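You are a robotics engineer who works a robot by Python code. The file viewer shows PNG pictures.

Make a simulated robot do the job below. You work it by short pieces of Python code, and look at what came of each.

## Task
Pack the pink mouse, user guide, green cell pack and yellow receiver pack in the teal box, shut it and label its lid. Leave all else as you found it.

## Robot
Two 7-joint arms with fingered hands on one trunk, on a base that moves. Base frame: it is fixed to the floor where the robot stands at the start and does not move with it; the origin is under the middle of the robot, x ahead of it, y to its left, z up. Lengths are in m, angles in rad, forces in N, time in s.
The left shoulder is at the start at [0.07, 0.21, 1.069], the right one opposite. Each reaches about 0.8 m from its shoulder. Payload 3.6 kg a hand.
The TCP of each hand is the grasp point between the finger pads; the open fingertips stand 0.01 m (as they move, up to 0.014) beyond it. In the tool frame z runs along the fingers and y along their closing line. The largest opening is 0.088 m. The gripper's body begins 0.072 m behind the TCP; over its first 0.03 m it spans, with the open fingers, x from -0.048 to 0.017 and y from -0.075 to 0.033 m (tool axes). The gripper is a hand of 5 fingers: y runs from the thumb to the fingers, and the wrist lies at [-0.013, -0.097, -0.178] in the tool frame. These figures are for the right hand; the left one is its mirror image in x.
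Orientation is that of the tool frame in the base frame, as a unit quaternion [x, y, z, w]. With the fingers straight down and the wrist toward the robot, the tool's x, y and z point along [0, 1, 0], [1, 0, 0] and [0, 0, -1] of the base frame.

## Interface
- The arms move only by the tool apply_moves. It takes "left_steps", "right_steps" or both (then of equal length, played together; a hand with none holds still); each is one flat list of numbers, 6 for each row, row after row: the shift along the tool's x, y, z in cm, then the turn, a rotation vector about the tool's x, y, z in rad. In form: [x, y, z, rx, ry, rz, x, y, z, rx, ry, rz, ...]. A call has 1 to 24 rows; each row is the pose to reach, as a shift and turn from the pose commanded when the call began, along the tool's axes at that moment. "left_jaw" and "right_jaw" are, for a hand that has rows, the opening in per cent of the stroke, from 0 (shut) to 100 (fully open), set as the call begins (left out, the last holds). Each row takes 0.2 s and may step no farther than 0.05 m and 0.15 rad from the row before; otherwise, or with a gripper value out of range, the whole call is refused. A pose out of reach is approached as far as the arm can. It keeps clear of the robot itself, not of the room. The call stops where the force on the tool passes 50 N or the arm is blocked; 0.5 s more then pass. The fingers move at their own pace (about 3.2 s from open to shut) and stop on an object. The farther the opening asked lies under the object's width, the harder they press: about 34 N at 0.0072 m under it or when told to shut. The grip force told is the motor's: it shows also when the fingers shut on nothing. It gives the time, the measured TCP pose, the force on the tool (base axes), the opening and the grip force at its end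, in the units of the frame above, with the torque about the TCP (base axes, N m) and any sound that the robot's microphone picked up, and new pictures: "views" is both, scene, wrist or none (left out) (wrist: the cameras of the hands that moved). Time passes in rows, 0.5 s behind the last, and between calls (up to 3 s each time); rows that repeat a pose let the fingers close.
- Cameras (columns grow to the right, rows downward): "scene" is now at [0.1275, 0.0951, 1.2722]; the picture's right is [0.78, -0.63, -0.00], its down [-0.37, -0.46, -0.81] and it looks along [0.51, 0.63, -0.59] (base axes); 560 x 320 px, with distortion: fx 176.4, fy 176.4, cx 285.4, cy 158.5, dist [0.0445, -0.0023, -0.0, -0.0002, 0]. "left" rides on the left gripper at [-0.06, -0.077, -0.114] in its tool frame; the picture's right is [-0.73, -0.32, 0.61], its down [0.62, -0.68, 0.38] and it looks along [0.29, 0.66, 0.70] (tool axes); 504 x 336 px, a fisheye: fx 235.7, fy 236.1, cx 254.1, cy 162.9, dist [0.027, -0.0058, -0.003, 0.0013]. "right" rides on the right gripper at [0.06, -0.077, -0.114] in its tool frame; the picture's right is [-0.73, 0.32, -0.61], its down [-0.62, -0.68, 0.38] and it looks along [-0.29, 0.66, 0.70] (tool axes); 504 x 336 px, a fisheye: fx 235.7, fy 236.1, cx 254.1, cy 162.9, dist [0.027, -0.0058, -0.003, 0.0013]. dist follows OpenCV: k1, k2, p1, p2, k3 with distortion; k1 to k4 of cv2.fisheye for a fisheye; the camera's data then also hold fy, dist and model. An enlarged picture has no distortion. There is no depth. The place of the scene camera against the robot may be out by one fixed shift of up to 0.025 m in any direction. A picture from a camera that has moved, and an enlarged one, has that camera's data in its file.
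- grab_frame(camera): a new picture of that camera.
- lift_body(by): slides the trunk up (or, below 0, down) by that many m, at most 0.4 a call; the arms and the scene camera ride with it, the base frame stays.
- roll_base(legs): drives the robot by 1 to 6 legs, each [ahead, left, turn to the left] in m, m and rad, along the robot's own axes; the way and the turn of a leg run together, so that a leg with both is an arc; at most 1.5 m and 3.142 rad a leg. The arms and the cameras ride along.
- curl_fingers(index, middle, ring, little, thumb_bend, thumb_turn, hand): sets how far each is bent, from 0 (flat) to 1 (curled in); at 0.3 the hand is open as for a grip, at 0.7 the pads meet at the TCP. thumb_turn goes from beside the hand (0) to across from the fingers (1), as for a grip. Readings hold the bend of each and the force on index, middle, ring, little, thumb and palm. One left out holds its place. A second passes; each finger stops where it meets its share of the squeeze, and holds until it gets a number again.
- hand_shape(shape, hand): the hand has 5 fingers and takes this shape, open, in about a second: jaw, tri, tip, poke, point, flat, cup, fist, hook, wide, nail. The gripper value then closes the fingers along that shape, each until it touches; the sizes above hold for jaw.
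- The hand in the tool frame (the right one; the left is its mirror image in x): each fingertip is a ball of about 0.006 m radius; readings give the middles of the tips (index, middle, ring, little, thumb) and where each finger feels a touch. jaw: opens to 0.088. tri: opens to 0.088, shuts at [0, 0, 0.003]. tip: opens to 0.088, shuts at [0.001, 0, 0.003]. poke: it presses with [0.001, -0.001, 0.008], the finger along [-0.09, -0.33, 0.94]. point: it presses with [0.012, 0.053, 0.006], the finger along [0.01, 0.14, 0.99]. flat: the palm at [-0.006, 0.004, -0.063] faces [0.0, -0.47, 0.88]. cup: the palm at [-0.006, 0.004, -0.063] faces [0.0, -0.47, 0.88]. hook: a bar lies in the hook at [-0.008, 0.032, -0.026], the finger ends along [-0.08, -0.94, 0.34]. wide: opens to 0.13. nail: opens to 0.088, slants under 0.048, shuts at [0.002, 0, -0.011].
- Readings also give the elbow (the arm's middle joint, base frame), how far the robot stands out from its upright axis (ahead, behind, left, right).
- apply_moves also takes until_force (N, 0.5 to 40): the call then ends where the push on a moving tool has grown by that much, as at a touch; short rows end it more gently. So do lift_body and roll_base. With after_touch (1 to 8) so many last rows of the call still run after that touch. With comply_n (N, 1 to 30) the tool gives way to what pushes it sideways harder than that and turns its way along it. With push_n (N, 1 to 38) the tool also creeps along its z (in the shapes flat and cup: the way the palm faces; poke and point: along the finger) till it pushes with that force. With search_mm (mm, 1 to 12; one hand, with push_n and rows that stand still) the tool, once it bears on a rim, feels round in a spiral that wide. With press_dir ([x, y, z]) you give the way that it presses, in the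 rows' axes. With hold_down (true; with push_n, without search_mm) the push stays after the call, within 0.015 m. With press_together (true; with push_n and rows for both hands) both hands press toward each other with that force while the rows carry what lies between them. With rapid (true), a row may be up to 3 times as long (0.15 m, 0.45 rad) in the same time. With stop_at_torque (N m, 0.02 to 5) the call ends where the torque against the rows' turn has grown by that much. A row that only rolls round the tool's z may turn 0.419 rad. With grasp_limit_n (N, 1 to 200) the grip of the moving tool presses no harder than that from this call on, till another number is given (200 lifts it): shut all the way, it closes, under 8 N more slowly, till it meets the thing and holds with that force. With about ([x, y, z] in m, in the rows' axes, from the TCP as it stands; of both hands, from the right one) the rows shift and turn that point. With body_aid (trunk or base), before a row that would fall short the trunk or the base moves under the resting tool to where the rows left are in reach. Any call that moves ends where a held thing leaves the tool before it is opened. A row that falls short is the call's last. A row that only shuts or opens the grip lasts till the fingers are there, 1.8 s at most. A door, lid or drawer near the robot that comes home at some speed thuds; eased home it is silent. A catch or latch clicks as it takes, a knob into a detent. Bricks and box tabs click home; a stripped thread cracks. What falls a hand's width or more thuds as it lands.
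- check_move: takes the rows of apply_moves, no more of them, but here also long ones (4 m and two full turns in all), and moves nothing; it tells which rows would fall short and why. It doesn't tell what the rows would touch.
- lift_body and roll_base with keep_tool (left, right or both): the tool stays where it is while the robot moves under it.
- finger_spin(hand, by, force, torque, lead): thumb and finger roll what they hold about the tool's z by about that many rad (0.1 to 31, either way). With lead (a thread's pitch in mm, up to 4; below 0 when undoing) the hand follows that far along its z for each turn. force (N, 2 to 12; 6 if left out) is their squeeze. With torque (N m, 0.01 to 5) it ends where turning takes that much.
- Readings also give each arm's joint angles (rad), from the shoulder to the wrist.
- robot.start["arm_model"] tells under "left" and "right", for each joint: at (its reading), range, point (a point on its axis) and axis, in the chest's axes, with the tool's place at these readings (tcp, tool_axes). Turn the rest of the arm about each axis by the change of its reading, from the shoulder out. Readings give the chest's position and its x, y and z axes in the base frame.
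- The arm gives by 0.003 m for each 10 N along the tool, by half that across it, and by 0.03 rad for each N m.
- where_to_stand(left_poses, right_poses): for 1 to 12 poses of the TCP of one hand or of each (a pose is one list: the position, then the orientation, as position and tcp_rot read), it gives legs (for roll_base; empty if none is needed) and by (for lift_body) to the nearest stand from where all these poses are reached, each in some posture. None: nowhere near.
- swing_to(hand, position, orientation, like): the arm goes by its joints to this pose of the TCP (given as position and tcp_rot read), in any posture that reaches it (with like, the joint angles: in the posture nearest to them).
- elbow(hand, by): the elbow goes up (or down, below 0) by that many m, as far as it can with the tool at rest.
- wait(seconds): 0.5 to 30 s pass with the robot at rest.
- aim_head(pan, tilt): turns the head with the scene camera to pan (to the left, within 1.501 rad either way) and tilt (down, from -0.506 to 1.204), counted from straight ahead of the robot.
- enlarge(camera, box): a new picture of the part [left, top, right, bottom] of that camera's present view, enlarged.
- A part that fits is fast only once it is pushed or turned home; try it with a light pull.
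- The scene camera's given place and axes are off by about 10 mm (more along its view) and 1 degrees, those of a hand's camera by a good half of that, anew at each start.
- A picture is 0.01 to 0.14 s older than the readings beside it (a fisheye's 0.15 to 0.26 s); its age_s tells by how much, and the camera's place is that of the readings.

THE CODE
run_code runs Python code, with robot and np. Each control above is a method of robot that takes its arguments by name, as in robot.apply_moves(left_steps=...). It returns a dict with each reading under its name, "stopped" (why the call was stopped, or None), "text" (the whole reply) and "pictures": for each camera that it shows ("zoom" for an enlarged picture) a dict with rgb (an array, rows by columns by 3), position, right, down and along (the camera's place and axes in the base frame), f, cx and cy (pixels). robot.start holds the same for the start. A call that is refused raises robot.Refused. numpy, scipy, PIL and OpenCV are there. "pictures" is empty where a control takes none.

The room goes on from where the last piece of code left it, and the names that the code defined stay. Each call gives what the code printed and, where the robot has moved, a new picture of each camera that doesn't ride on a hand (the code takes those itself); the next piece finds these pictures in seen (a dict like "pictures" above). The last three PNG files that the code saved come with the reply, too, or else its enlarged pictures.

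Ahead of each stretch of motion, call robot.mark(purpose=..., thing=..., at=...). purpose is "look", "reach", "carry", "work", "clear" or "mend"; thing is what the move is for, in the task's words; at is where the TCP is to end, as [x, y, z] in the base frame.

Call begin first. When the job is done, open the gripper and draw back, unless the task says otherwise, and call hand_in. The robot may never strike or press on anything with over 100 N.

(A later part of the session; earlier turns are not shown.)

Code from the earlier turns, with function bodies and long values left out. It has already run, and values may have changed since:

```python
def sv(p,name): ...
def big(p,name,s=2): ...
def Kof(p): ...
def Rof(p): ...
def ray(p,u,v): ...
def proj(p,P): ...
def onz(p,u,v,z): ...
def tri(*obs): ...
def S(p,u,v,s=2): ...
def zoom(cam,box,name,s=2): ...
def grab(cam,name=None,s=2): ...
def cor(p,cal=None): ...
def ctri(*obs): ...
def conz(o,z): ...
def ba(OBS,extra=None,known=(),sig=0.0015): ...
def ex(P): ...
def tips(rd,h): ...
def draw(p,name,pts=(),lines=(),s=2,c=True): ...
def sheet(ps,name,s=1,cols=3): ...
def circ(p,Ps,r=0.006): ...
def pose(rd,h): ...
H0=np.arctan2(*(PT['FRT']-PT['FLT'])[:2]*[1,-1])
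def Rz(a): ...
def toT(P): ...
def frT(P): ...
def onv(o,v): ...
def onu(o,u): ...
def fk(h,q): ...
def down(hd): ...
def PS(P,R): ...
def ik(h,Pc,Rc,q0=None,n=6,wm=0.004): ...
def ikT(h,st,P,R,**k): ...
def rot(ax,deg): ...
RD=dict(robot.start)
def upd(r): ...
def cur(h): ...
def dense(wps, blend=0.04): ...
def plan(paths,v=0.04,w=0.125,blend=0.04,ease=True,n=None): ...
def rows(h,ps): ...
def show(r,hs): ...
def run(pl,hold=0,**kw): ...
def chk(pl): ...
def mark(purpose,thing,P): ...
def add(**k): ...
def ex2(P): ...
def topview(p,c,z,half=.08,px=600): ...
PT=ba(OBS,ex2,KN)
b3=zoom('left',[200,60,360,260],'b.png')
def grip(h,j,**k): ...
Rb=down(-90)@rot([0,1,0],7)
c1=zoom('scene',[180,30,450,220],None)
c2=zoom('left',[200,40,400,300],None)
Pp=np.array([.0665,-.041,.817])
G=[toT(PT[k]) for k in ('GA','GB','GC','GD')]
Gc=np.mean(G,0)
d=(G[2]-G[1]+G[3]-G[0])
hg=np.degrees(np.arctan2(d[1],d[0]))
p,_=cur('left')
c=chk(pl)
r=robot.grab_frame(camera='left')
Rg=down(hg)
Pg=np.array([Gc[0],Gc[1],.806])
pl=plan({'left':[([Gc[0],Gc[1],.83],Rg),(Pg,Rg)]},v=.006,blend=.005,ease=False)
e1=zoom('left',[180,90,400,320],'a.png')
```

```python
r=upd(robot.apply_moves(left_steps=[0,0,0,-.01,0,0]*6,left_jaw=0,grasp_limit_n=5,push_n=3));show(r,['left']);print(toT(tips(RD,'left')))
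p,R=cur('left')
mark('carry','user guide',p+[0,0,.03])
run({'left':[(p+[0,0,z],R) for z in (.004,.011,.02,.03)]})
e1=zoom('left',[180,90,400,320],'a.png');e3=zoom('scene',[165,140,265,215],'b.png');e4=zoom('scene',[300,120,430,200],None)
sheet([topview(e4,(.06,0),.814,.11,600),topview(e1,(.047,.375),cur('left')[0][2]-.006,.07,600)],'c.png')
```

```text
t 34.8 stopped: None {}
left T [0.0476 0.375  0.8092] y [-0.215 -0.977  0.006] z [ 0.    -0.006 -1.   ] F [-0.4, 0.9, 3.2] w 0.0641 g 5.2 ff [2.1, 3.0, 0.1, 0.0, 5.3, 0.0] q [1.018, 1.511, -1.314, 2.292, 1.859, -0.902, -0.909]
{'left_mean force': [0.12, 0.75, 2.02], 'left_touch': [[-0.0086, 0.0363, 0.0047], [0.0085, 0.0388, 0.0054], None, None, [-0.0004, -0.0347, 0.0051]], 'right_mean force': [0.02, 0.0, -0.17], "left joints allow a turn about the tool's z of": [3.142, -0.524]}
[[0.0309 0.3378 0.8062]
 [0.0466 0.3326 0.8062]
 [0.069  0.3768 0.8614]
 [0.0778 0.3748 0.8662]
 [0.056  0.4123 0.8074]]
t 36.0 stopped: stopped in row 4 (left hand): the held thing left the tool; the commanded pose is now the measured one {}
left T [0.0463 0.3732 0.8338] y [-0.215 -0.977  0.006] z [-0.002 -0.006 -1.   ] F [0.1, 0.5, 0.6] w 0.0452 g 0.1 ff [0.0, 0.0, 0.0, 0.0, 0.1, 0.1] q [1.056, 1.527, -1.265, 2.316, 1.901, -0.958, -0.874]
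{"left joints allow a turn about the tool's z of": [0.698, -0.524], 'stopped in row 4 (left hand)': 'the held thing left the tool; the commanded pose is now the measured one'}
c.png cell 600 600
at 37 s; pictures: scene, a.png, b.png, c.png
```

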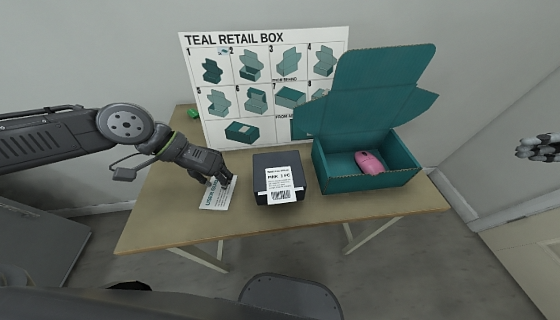

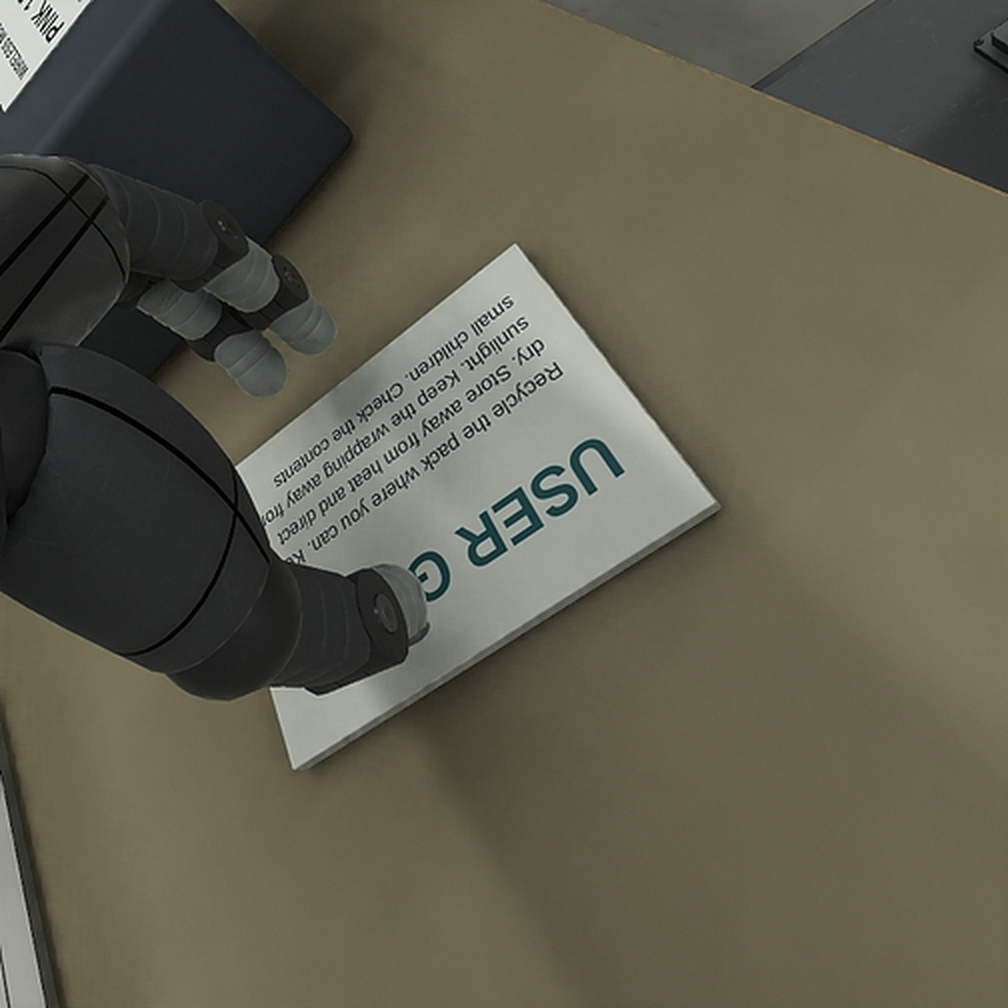

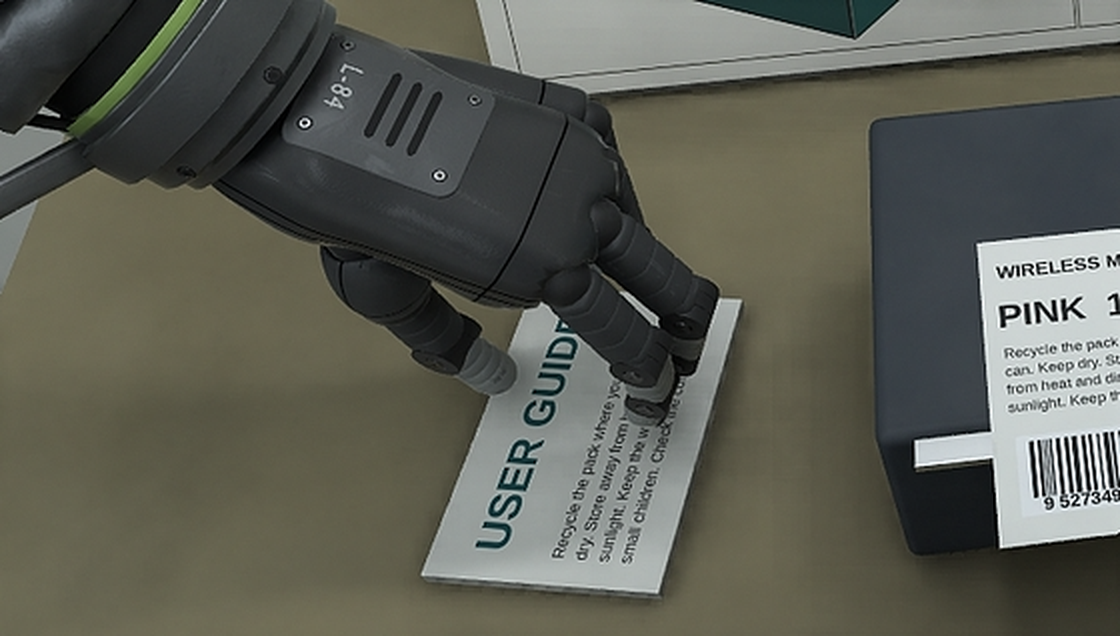

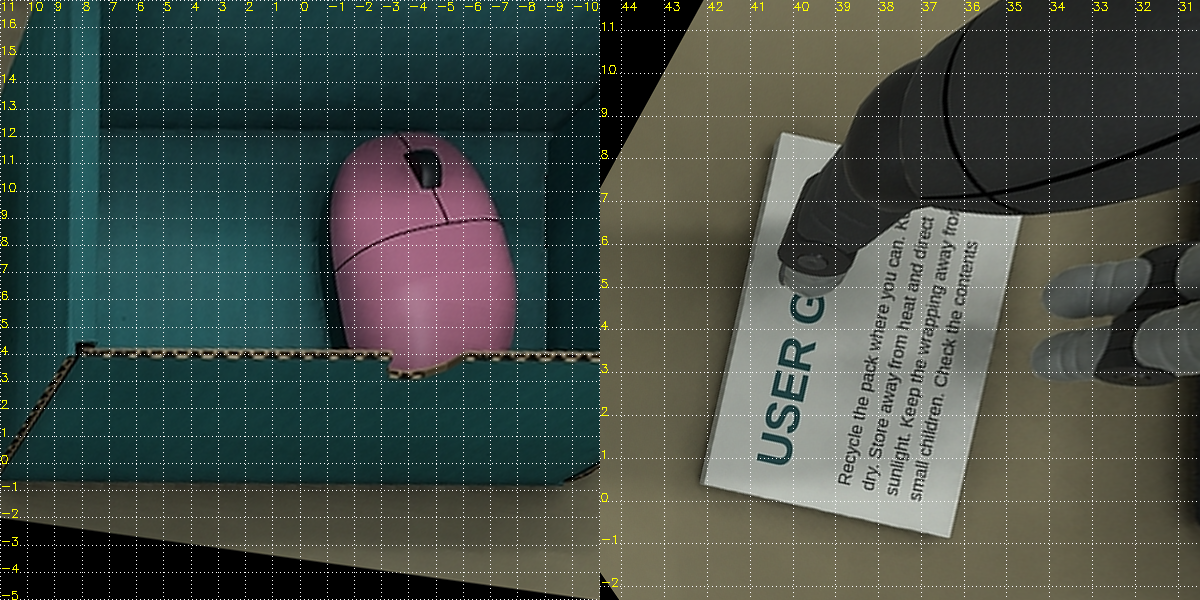

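```python
zg=.805
A=[toT(conz(S(e1,*u),zg)) for u in [(716,501),(291,768),(515,243)]];print(A,(A[1]+A[2])/2)
B=[toT(conz(S(e3,*u),zg)) for u in [(421,574),(743,300),(661,595)]];print(B,(B[0]+B[1])/2)
big(c1,'a.png');big(c2,'b.png')
print(RD['left_fingertips'])
```

```text
[array([0.0039, 0.414 , 0.805 ]), array([0.1015, 0.392 , 0.805 ]), array([-0.0108,  0.3463,  0.805 ])] [0.0454 0.3691 0.805 ]
[array([0.0064, 0.4181, 0.805 ]), array([0.0883, 0.3286, 0.805 ]), array([-0.0095,  0.3493,  0.805 ])] [0.0473 0.3734 0.805 ]
[[-0.0073, 0.0309, 0.0043], [0.0075, 0.0298, 0.0033], [0.0202, -0.0054, -0.047], [0.0305, -0.0063, -0.0522], [0.0001, -0.0238, 0.0026]]
at 37 s; pictures: a.png, b.png
```

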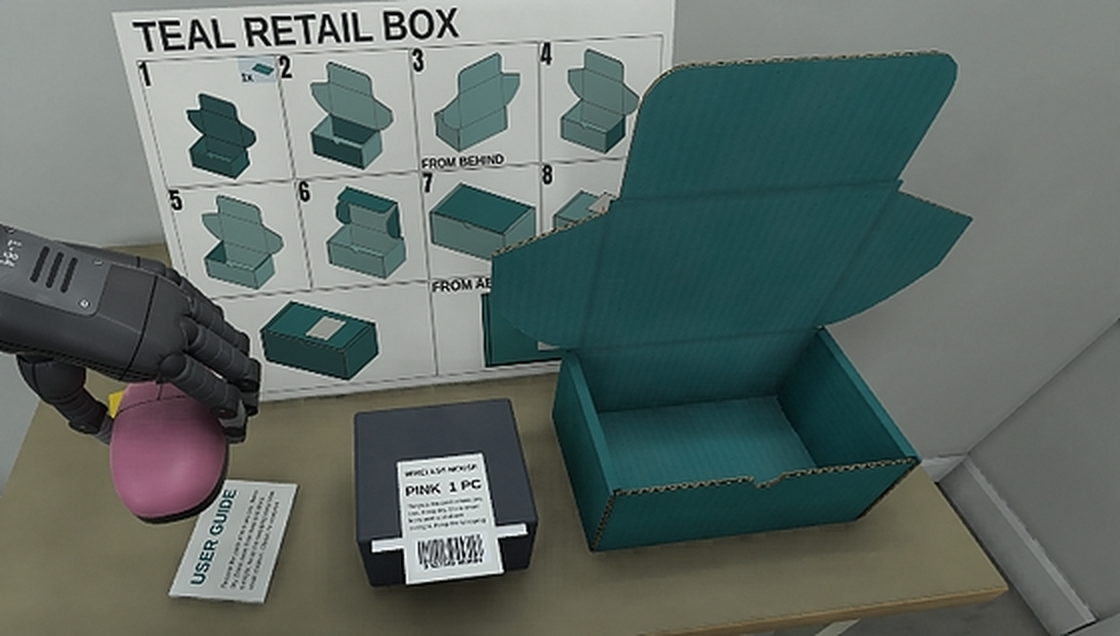

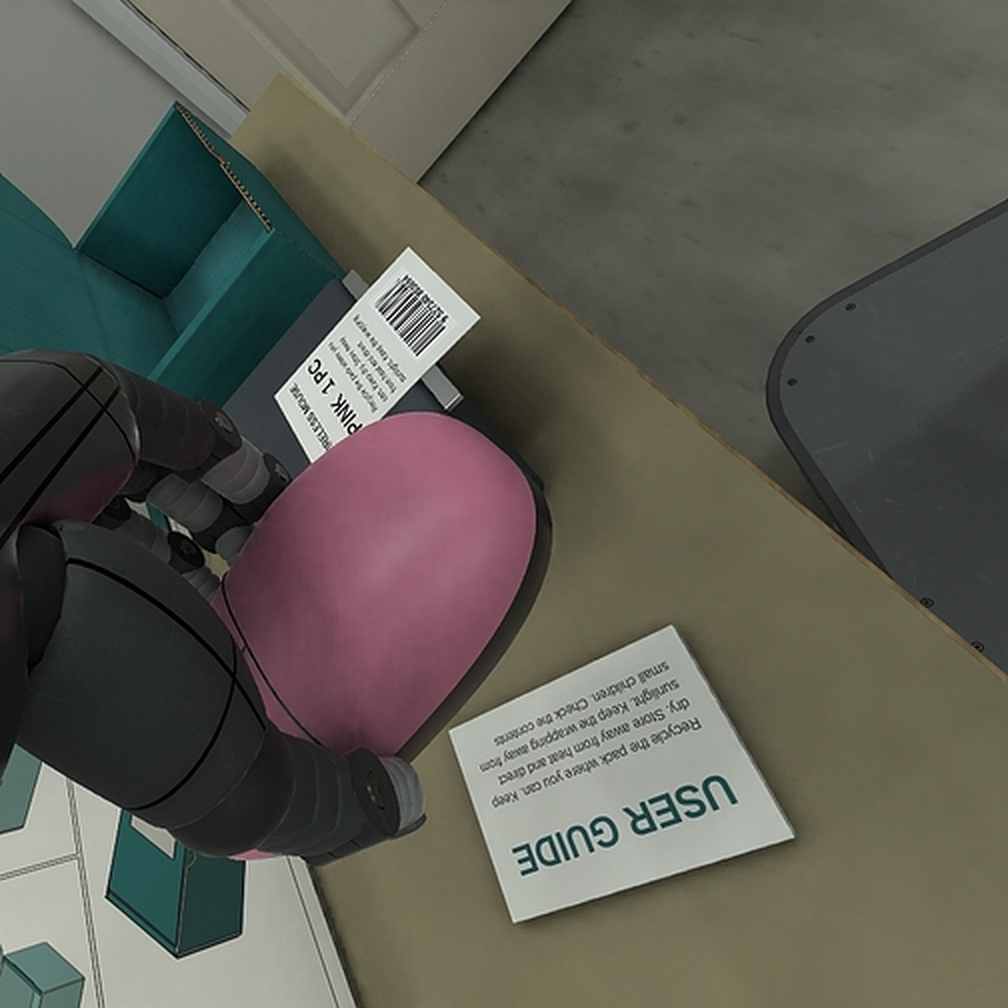

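```python
Rg=down(hg)@rot([1,0,0],-1.3)
Pg=np.array([.0468,.3725,.806])
mark('mend','user guide',Pg+[0,0,.003])
p,R=cur('left')
zs=[.833,.832,.830,.828,.825,.822,.819,.816,.813,.810,.807]
run({'left':[(np.array([Pg[0],Pg[1],z]),Rg) for z in zs]},left_jaw=90,until_force=3)
print(toT(tips(RD,'left')),RD['left_ft_torque'])
r=upd(robot.apply_moves(left_steps=[0,0,0,0,0,0]*3,push_n=8));show(r,['left']);print(toT(tips(RD,'left')),RD['left_ft_torque'])
e1=zoom('left',[180,90,400,320],'a.png');e3=zoom('scene',[185,165,255,210],'b.png')
```

```text
t 39.4 stopped: None {}
left T [0.0475 0.3721 0.8106] y [-0.213 -0.977  0.022] z [-0.004 -0.022 -1.   ] F [0.3, -0.3, 2.4] w 0.0808 g 0.0 ff [0.2, 1.0, 0.0, 0.0, 1.3, 0.1] q [1.0, 1.508, -1.304, 2.285, 1.876, -0.89, -0.927]
{'left_touch': [None, [0.009, 0.0466, 0.0102], None, None, [-0.0008, -0.0457, 0.0078]], "left joints allow a turn about the tool's z of": [3.142, -0.524]}
[[0.0319 0.3331 0.8066]
 [0.0453 0.3257 0.8083]
 [0.0685 0.3741 0.8575]
 [0.0788 0.3729 0.8627]
 [0.0569 0.4166 0.8071]] [-0.01, -0.04, -0.02]
t 40.7 stopped: None {}
left T [0.0478 0.3725 0.8086] y [-0.213 -0.977  0.026] z [-0.005 -0.026 -1.   ] F [0.3, 0.1, 7.5] w 0.0766 g 0.1 ff [0.1, 4.5, 0.0, 0.0, 3.0, 0.0] q [0.997, 1.51, -1.304, 2.286, 1.874, -0.885, -0.929]
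{'left_mean force': [0.42, -0.26, 6.13], 'left_touch': [None, [0.0089, 0.0474, 0.0109], None, None, [-0.0001, -0.0466, 0.0067]], 'right_mean force': [0.28, -0.31, 0.06], "left joints allow a turn about the tool's z of": [3.142, -0.698]}
[[0.0303 0.3269 0.8084]
 [0.0445 0.3258 0.8065]
 [0.0689 0.3746 0.8555]
 [0.0792 0.3735 0.8606]
 [0.0574 0.4176 0.8054]] [-0.08, -0.05, 0.0]
at 41 s; pictures: scene, a.png, b.png
```

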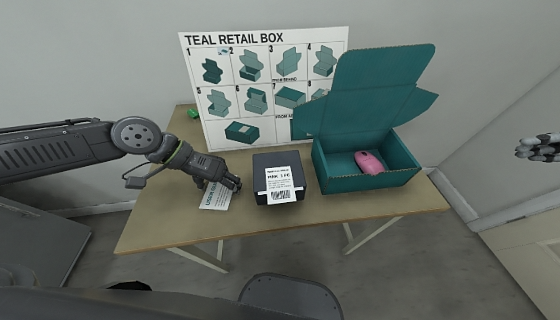

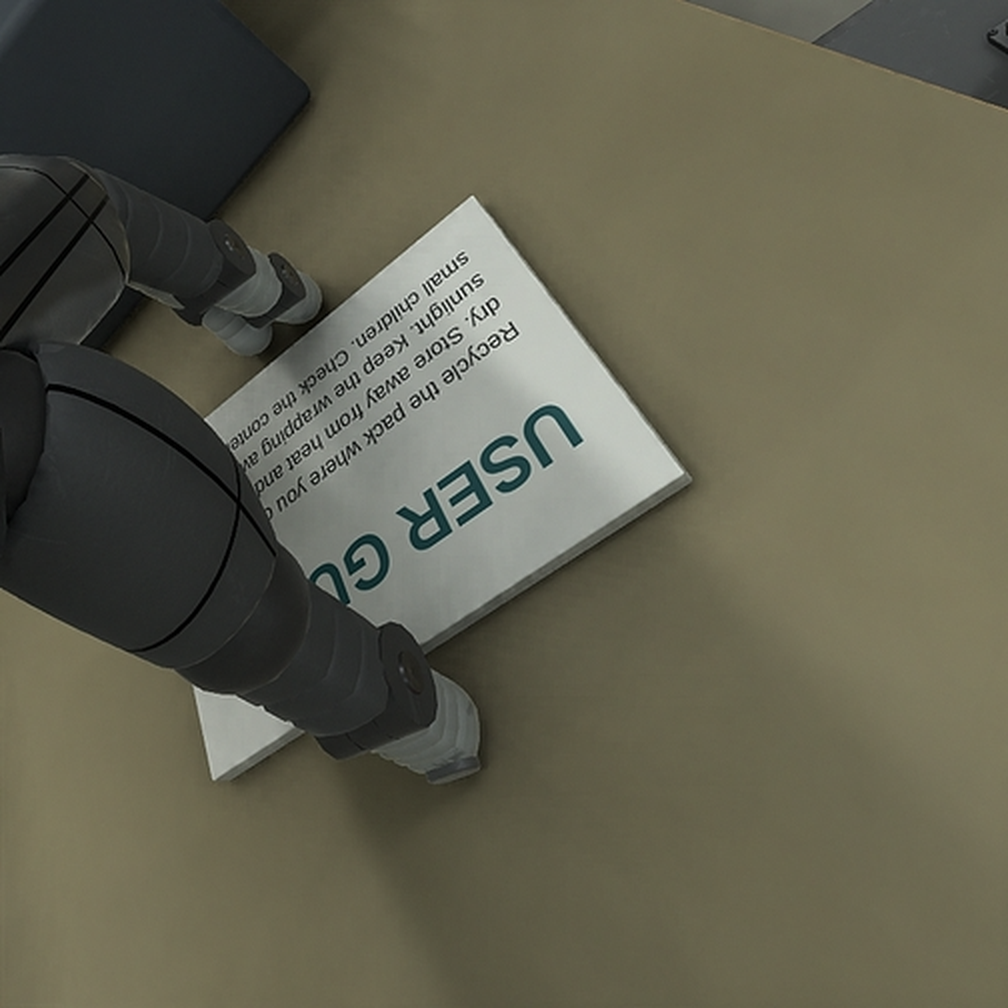

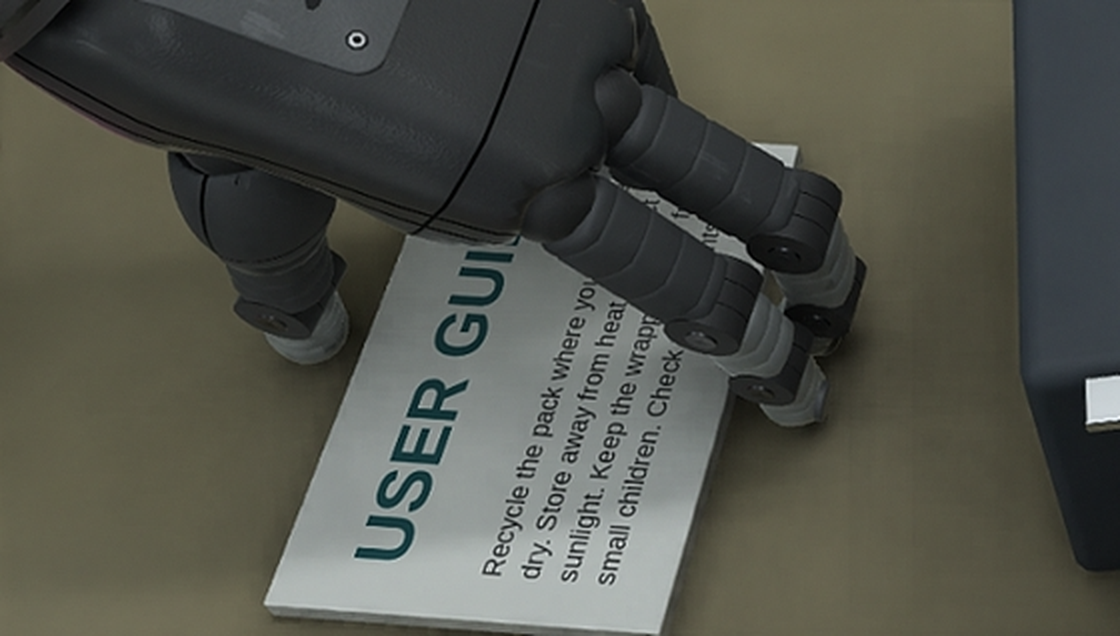

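```python
st=[]
for a in (.05,.1,.1,.1,.1,.1): st+=[0,0,0,0,a,0]
r=upd(robot.apply_moves(left_steps=st,left_jaw=0,grasp_limit_n=5,push_n=8,about=[0,0,.008]));show(r,['left']);print(toT(tips(RD,'left')),RD['left_ft_torque'],RD['left_fingertips'])
e1=zoom('left',[180,90,400,320],'a.png');e3=zoom('scene',[185,165,255,210],'b.png')
```

```text
t 42.5 stopped: None {}
left T [0.0462 0.3726 0.8092] y [-0.214 -0.977  0.022] z [ 0.094 -0.043 -0.995] F [-1.4, 1.4, 10.0] w 0.0641 g 5.4 ff [5.3, 1.6, 0.0, 0.0, 7.8, 0.0] q [0.979, 1.557, -1.309, 2.351, 1.791, -0.796, -0.93]
{'left_mean force': [-0.19, 1.02, 9.29], 'left_touch': [[-0.0101, 0.0373, 0.0082], [0.007, 0.0319, 0.0058], None, None, [-0.0014, -0.0448, 0.0056]], 'right_mean force': [0.09, 0.1, 0.0], "left joints allow a turn about the tool's z of": [3.316, -0.524]}
[[0.0311 0.339  0.8061]
 [0.0453 0.3361 0.8065]
 [0.0634 0.3765 0.8624]
 [0.0708 0.3763 0.8686]
 [0.0559 0.4144 0.8066]] [0.07, 0.04, 0.02] [[-0.0079, 0.036, 0.0031], [0.0066, 0.0358, 0.0042], [0.0213, -0.0063, -0.0515], [0.0292, -0.0075, -0.0569], [0.0004, -0.0429, 0.0017]]
at 43 s; pictures: scene, a.png, b.png
```

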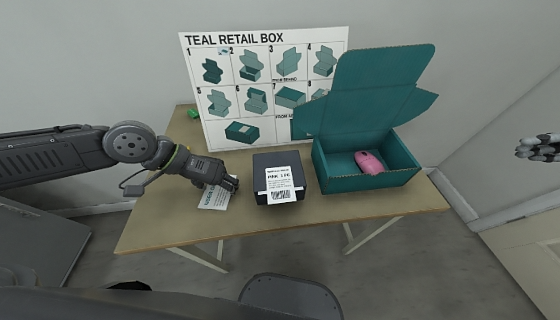

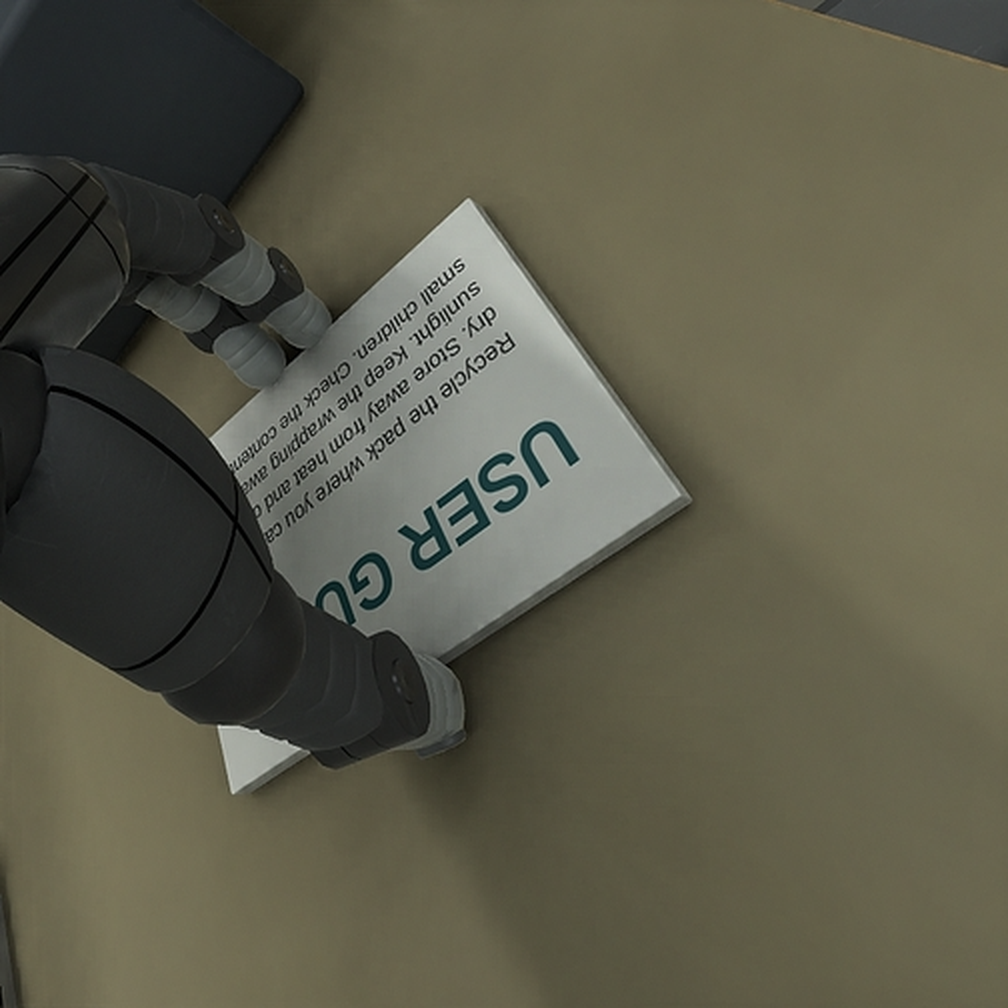

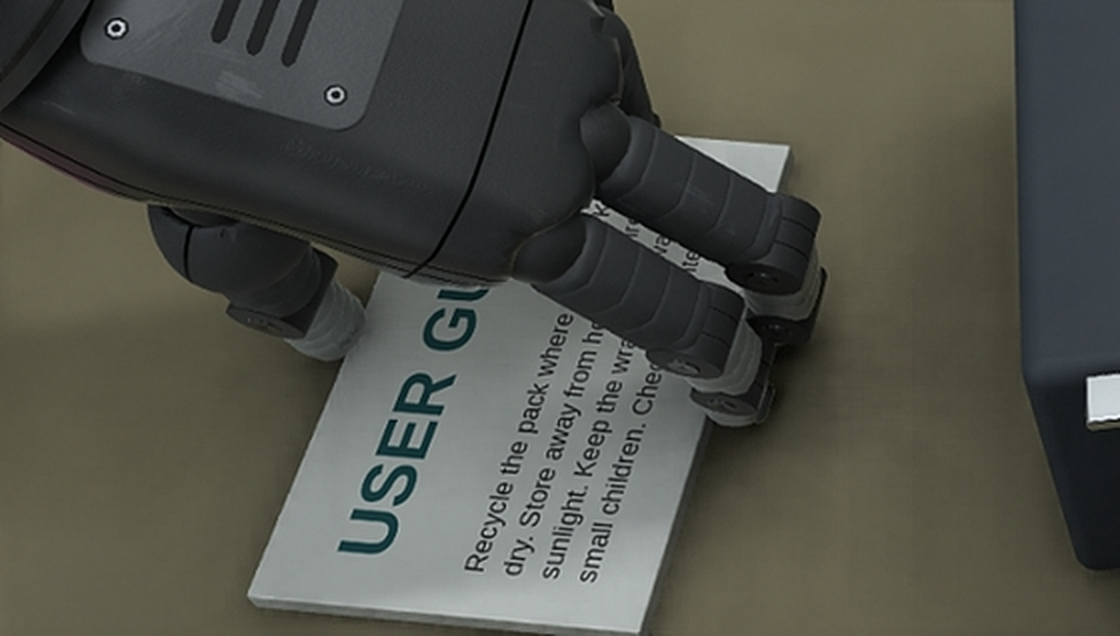

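```python
p,R=cur('left')
mark('carry','user guide',p+[0,0,.02])
run({'left':[(p+[0,0,z],R) for z in (.0015,.003,.005,.009,.015,.022)]},left_jaw=0,grasp_limit_n=2.5)
print(RD['left_fingertips'])
e1=zoom('left',[180,90,400,320],'a.png');e3=zoom('scene',[180,155,260,210],'b.png')
```

```text
t 44.2 stopped: stopped in row 6 (left hand): the held thing left the tool; the commanded pose is now the measured one {}
left T [0.0472 0.3717 0.829 ] y [-0.214 -0.977  0.022] z [ 0.094 -0.043 -0.995] F [-0.2, 0.1, 0.6] w 0.0571 g 0.1 ff [0.0, 0.0, 0.0, 0.0, 0.0, 0.0] q [1.011, 1.573, -1.269, 2.367, 1.834, -0.84, -0.915]
{"left joints allow a turn about the tool's z of": [3.316, -0.349], 'stopped in row 6 (left hand)': 'the held thing left the tool; the commanded pose is now the measured one'}
[[-0.0077, 0.0309, 0.0049], [0.0063, 0.0308, 0.0044], [0.0211, -0.0059, -0.046], [0.0302, -0.007, -0.0528], [-0.0004, -0.0357, 0.003]]
at 45 s; pictures: scene, a.png, b.png
```

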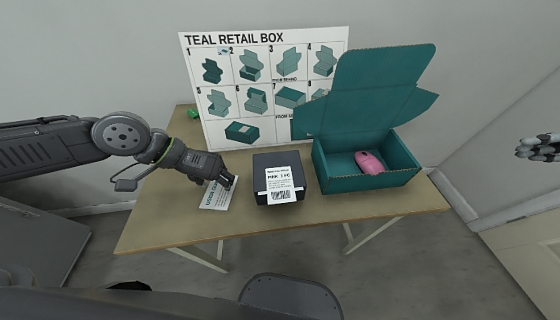

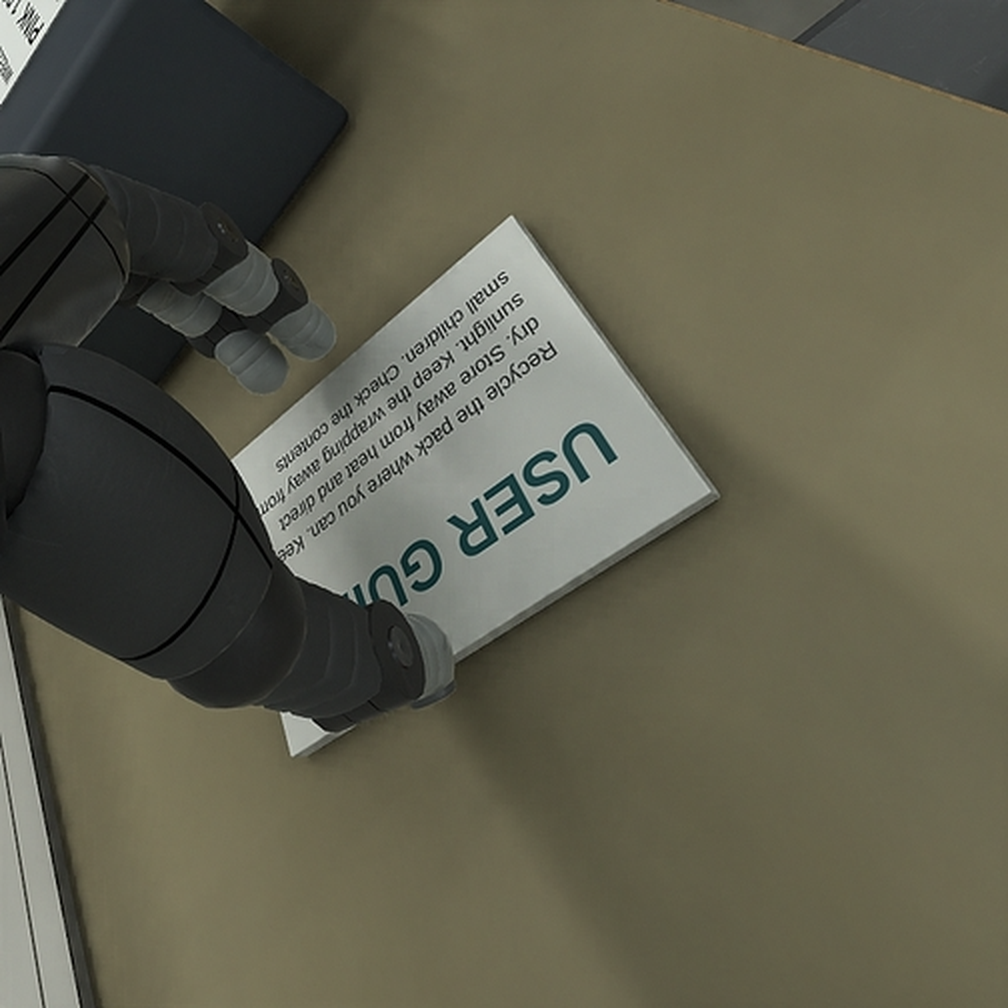

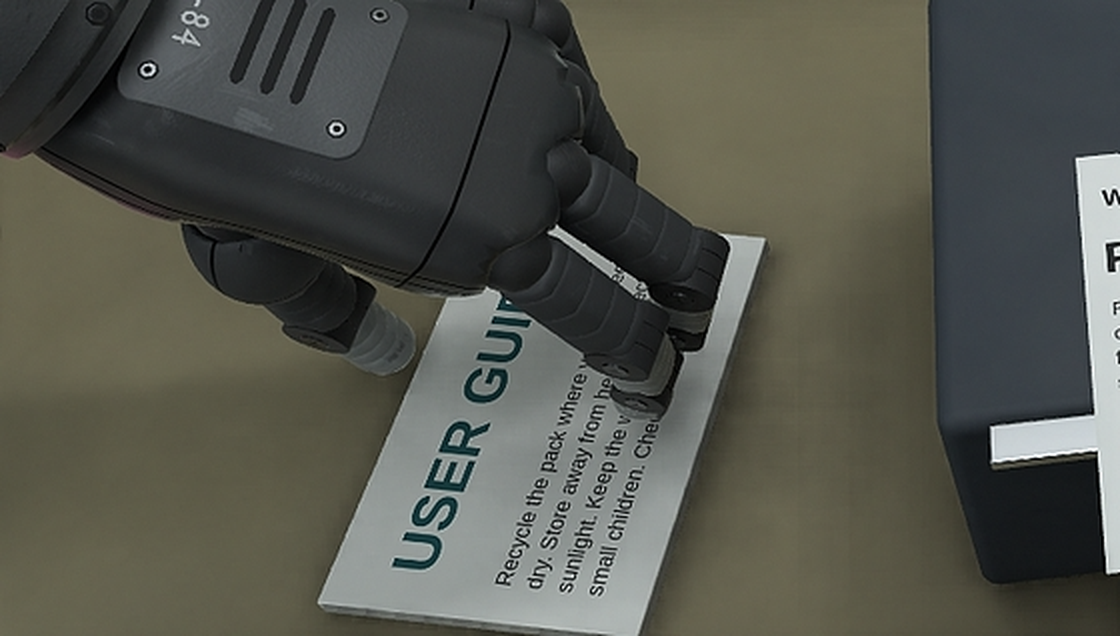

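```python
B=[toT(conz(S(e3,*u),zg)) for u in [(318,604),(769,238)]];print(B,(B[0]+B[1])/2)
A=[toT(conz(S(e1,*u),zg)) for u in [(712,494),(291,756),(511,215)]];print(A,(A[1]+A[2])/2)
def stand_now():
    c=toT(RD['chest position']);return (c[0],c[1],np.degrees(RD['robot x, y, heading'][2]-H0),c[2])
s0=stand_now();print(s0)
L=dict(edge=([-.084,.39,.805],down(-90)),edge2=([-.084,.45,.805],down(-90)),drag=([-.055,.39,.815],down(-90)),lift=([-.03,.39,.85],down(-90)),over=([.05,.3,.94],down(-90)@rot([0,1,0],5)),
 green=([.365,.49,.811],down(-53)),greent=([.365,.49,.811],down(-53)@rot([0,1,0],8)),yel=([.19,.485,.811],down(-73)),box2=([.07,.04,.815],down(-90)@rot([0,1,0],5)))
for dz in (.12,.16,.2):
    st=(*s0[:3],s0[3]+dz);print(st)
    for n,(P,R) in L.items():
        q,e,el=ikT('left',st,P,R,n=2,q0=RD['left_joint angles']);print(' ',n,round(e,4),q.round(2),el.round(2))
e5=zoom('scene',[150,160,300,260],None)
sheet([topview(e5,(0,.37),.801,.11,600),topview(grab('left'),(0,.37),.801,.11,600)],'c.png')
```

```text
[array([0.0075, 0.418 , 0.805 ]), array([0.0871, 0.3255, 0.805 ])] [0.0473 0.3717 0.805 ]
[array([0.005 , 0.4137, 0.805 ]), array([0.101, 0.388, 0.805]), array([-0.0125,  0.3461,  0.805 ])] [0.0443 0.3671 0.805 ]
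(np.float64(-0.33402713370392273), np.float64(0.24973296397751285), np.float64(-17.153794975686974), np.float64(1.0685))
(np.float64(-0.33402713370392273), np.float64(0.24973296397751285), np.float64(-17.153794975686974), np.float64(1.1885))
  edge 0.0002 [ 0.05  1.56 -1.12  2.47  0.72 -0.36 -0.16] [-0.1   0.72  1.16]
  edge2 0.0001 [-0.02  1.75 -1.16  2.39  1.27 -0.1  -0.75] [-0.1   0.72  1.22]
  drag 0.0001 [ 0.1   1.57 -1.05  2.43  1.02 -0.39 -0.37] [-0.1   0.72  1.16]
  lift 0.0002 [ 0.17  1.63 -0.97  2.46  1.29 -0.44 -0.52] [-0.1   0.72  1.19]
  over 0.0001 [ 1.06  1.32 -1.32  2.42  1.36 -0.86 -0.22] [-0.03  0.68  1.14]
  green 0.0001 [ 0.91  0.84 -0.94  0.73  1.78 -0.95 -1.07] [0.03 0.58 1.07]
  greent 0.0 [ 0.82  0.91 -0.89  0.96  1.62 -0.81 -0.95] [0.02 0.6  1.06]
  yel 0.0 [ 0.24  1.28 -0.62  1.61  1.86 -0.82 -1.08] [-0.08  0.69  1.09]
  box2 0.0 [ 1.04  0.34 -1.55  1.66  0.91 -0.83  0.11] [0.06 0.43 1.04]
(np.float64(-0.33402713370392273), np.float64(0.24973296397751285), np.float64(-17.153794975686974), np.float64(1.2285))
  edge 0.0001 [ 0.02  1.45 -1.15  2.34  0.7  -0.34 -0.21] [-0.11  0.71  1.17]
  edge2 0.0001 [-0.02  1.62 -1.2   2.27  1.21 -0.11 -0.75] [-0.11  0.72  1.22]
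  drag 0.0001 [ 0.07  1.46 -1.09  2.31  0.97 -0.37 -0.42] [-0.1   0.71  1.17]
  lift 0.0001 [ 0.14  1.52 -1.01  2.36  1.2  -0.43 -0.53] [-0.1   0.71  1.19]
  over 0.0001 [ 0.88  1.28 -1.27  2.37  1.24 -0.8  -0.25] [-0.03  0.67  1.16]
  green 0.0002 [ 0.89  0.69 -0.78  0.49  1.7  -0.97 -1.25] [0.04 0.54 1.09]
  greent 0.0 [ 0.75  0.8  -0.77  0.8   1.58 -0.81 -1.08] [0.02 0.57 1.08]
  yel 0.0 [ 0.22  1.18 -0.62  1.51  1.82 -0.82 -1.15] [-0.08  0.68  1.11]
  box2 0.0 [ 0.91  0.32 -1.48  1.57  0.85 -0.8   0.  ] [0.04 0.42 1.05]
(np.float64(-0.33402713370392273), np.float64(0.24973296397751285), np.float64(-17.153794975686974), np.float64(1.2685))
  edge 0.0 [ 0.    1.34 -1.16  2.21  0.72 -0.31 -0.29] [-0.11  0.71  1.17]
  edge2 0.0 [-0.02  1.49 -1.22  2.14  1.31 -0.11 -0.9 ] [-0.11  0.72  1.22]
  drag 0.0 [ 0.05  1.35 -1.11  2.19  0.98 -0.35 -0.5 ] [-0.1   0.7   1.18]
  lift 0.0001 [ 0.11  1.42 -1.05  2.24  1.16 -0.41 -0.58] [-0.1   0.71  1.2 ]
  over 0.0001 [ 0.72  1.23 -1.22  2.3   1.15 -0.76 -0.28] [-0.04  0.67  1.18]
  green 0.0082 [ 0.93  0.57 -0.79  0.21  1.79 -0.92 -1.47] [0.06 0.5  1.13]
  greent 0.0001 [ 0.75  0.65 -0.59  0.55  1.51 -0.82 -1.3 ] [0.03 0.54 1.1 ]
  yel 0.0 [ 0.21  1.08 -0.61  1.39  1.8  -0.82 -1.24] [-0.08  0.66  1.12]
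  box2 0.0 [ 0.79  0.28 -1.42  1.45  0.82 -0.76 -0.12] [0.02 0.42 1.06]
c.png cell 600 600
at 46 s; pictures: c.png
```

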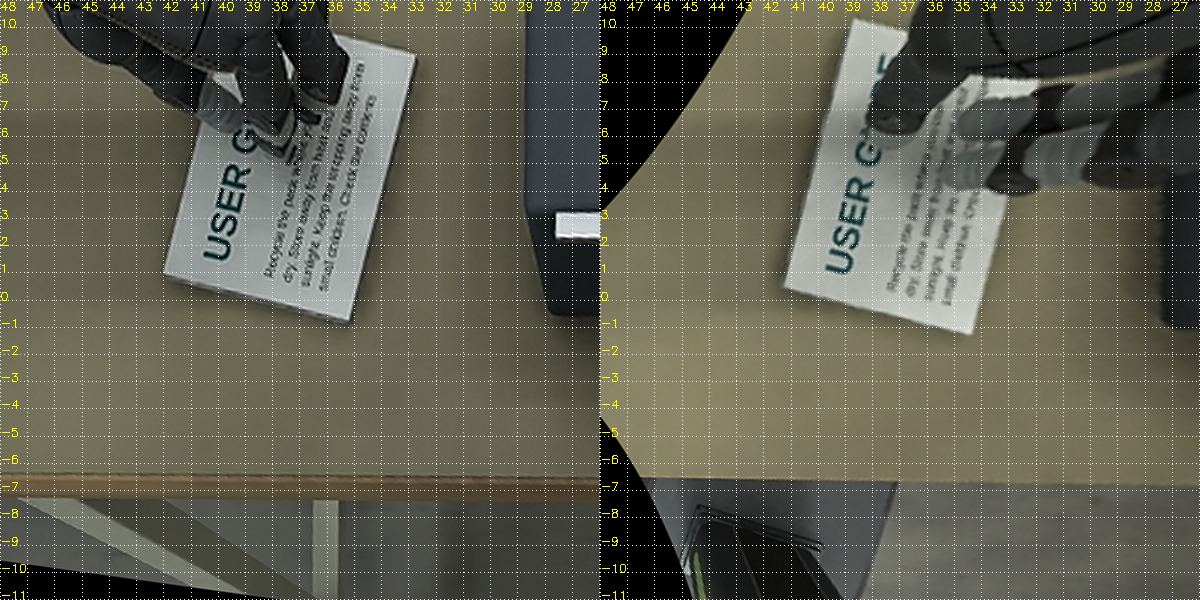

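```python
mark('mend','user guide',cur('left')[0])
r=upd(robot.lift_body(by=.15,keep_tool='both'));show(r,['left','right']);print(r['chest position'])
R1=down(-95)@rot([0,1,0],4)@rot([1,0,0],-1)
P1=np.array([.114,.3545,.815])
pl=plan({'left':[([.110,.3555,.832],R1),(P1,R1)]},v=.014,blend=.012);c=chk(pl)
assert 'every row is in reach' in c['text']
mark('mend','user guide',P1)
run(pl,left_jaw=40);print(toT(tips(RD,'left')))
e1=zoom('left',[180,90,400,320],'a.png');grab('scene','b.png',2.5)
```

```text
t 48.7 stopped: None {}
left T [0.0477 0.3727 0.8287] y [-0.214 -0.977  0.024] z [ 0.093 -0.045 -0.995] F [-0.6, 0.2, 0.5] w 0.0001 g 2.5 ff [0.0, 0.0, 0.1, 0.0, 0.0, 0.0] q [0.766, 1.365, -1.48, 2.105, 1.635, -0.538, -1.087]
right T [-0.0997 -0.1665  1.0207] y [ 0.951 -0.057 -0.304] z [-0.058  0.933 -0.355] F [0.4, -1.2, -0.4] w 0.0882 g 0.0 ff [0.1, 0.0, 0.0, 0.1, 0.0, 0.0] q [1.932, 1.784, -2.241, 1.852, 2.571, -1.045, -0.026]
[0.2652, 0.2762, 1.2196]
7 rows: every row is in reach
left fingertips at the last pose, as now bent (base frame): [[0.656, 0.504, 0.811], [0.67, 0.507, 0.812], [0.678, 0.517, 0.866], [0.687, 0.52, 0.872], [0.661, 0.514, 0.813]]
t 50.8 stopped: None {}
left T [0.1144 0.3538 0.8124] y [-0.09  -0.996  0.016] z [ 0.069 -0.022 -0.997] F [-0.4, -0.4, 0.2] w 0.0348 g 0.1 ff [0.1, 0.0, 0.1, 0.0, 0.0, 0.1] q [0.806, 1.206, -1.422, 1.876, 1.681, -0.599, -1.016]
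{"left joints allow a turn about the tool's z of": [3.316, -0.175]}
[[0.1053 0.3317 0.8089]
 [0.1201 0.3297 0.81  ]
 [0.1322 0.3596 0.8608]
 [0.1407 0.359  0.8669]
 [0.1166 0.3773 0.8099]]
at 51 s; pictures: scene, a.png, b.png
```

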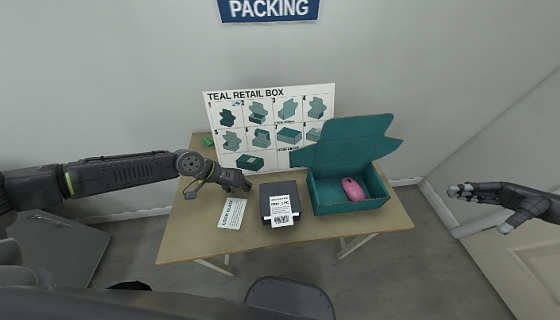

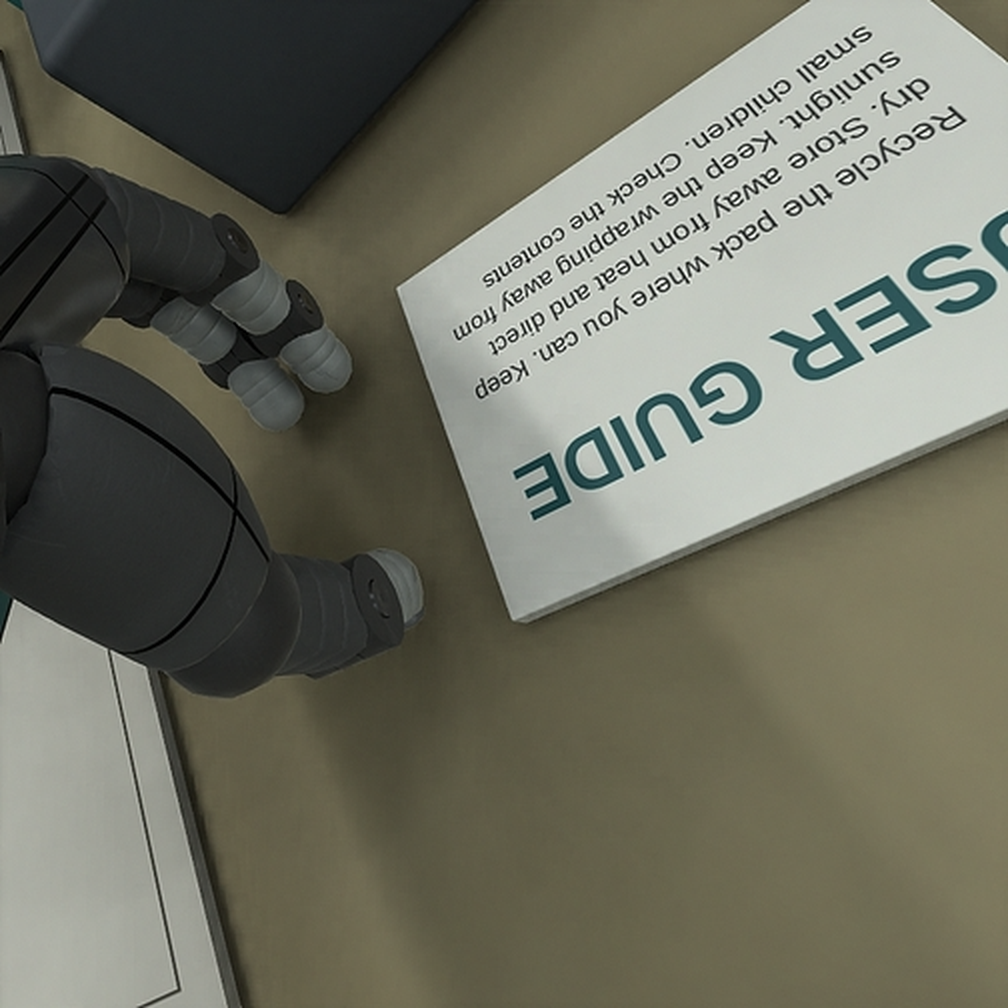

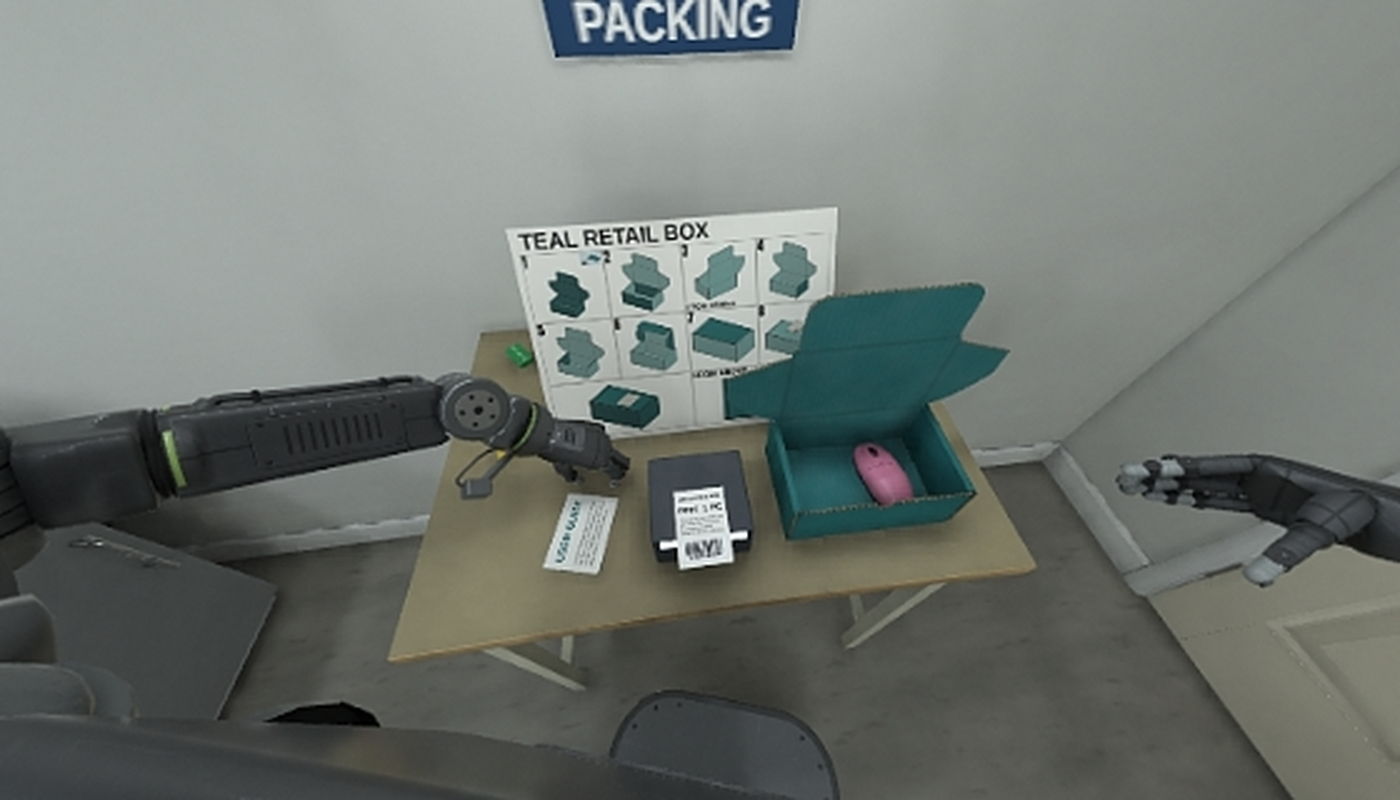

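```python
R2=down(-81.5)@rot([0,1,0],3)@rot([1,0,0],-1)
P2=np.array([.007,.372,.812])
pl=plan({'left':[([.085,.361,.812],down(-93)@rot([0,1,0],4)@rot([1,0,0],-1)),([.035,.370,.812],R2),(P2,R2)]},v=.011,blend=.02);c=chk(pl)
assert 'every row is in reach' in c['text']
mark('work','user guide',P2)
run(pl,push_n=1.5);print(toT(tips(RD,'left')))
e1=zoom('left',[220,60,440,300],'a.png');e5=zoom('scene',[175,195,285,280],'b.png')
sheet([topview(e5,(-.04,.37),.805,.08,600),topview(e1,(-.04,.37),.805,.08,600)],'c.png')
```

```text
11 rows: every row is in reach
left fingertips at the last pose, as now bent (base frame): [[0.558, 0.469, 0.811], [0.571, 0.476, 0.812], [0.568, 0.507, 0.862], [0.575, 0.512, 0.868], [0.544, 0.515, 0.812]]
t 53.7 stopped: None {}
left T [0.008  0.3699 0.8109] y [ 0.144 -0.989  0.019] z [ 0.057 -0.01  -0.998] F [2.1, -0.6, 3.6] w 0.0354 g 0.0 ff [0.0, 0.0, 0.0, 0.0, 3.8, 0.0] q [0.524, 1.401, -1.424, 2.253, 0.792, -0.372, -0.075]
{'left_touch': [None, None, None, None, [-0.0044, -0.028, 0.0101]], "left joints allow a turn about the tool's z of": [0.0, 0.0]}
[[0.0042 0.3463 0.8076]
 [0.0191 0.3478 0.8085]
 [0.0246 0.3799 0.859 ]
 [0.0332 0.3814 0.8649]
 [0.0034 0.3947 0.8076]]
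c.png cell 600 600
at 54 s; pictures: scene, a.png, b.png, c.png
```

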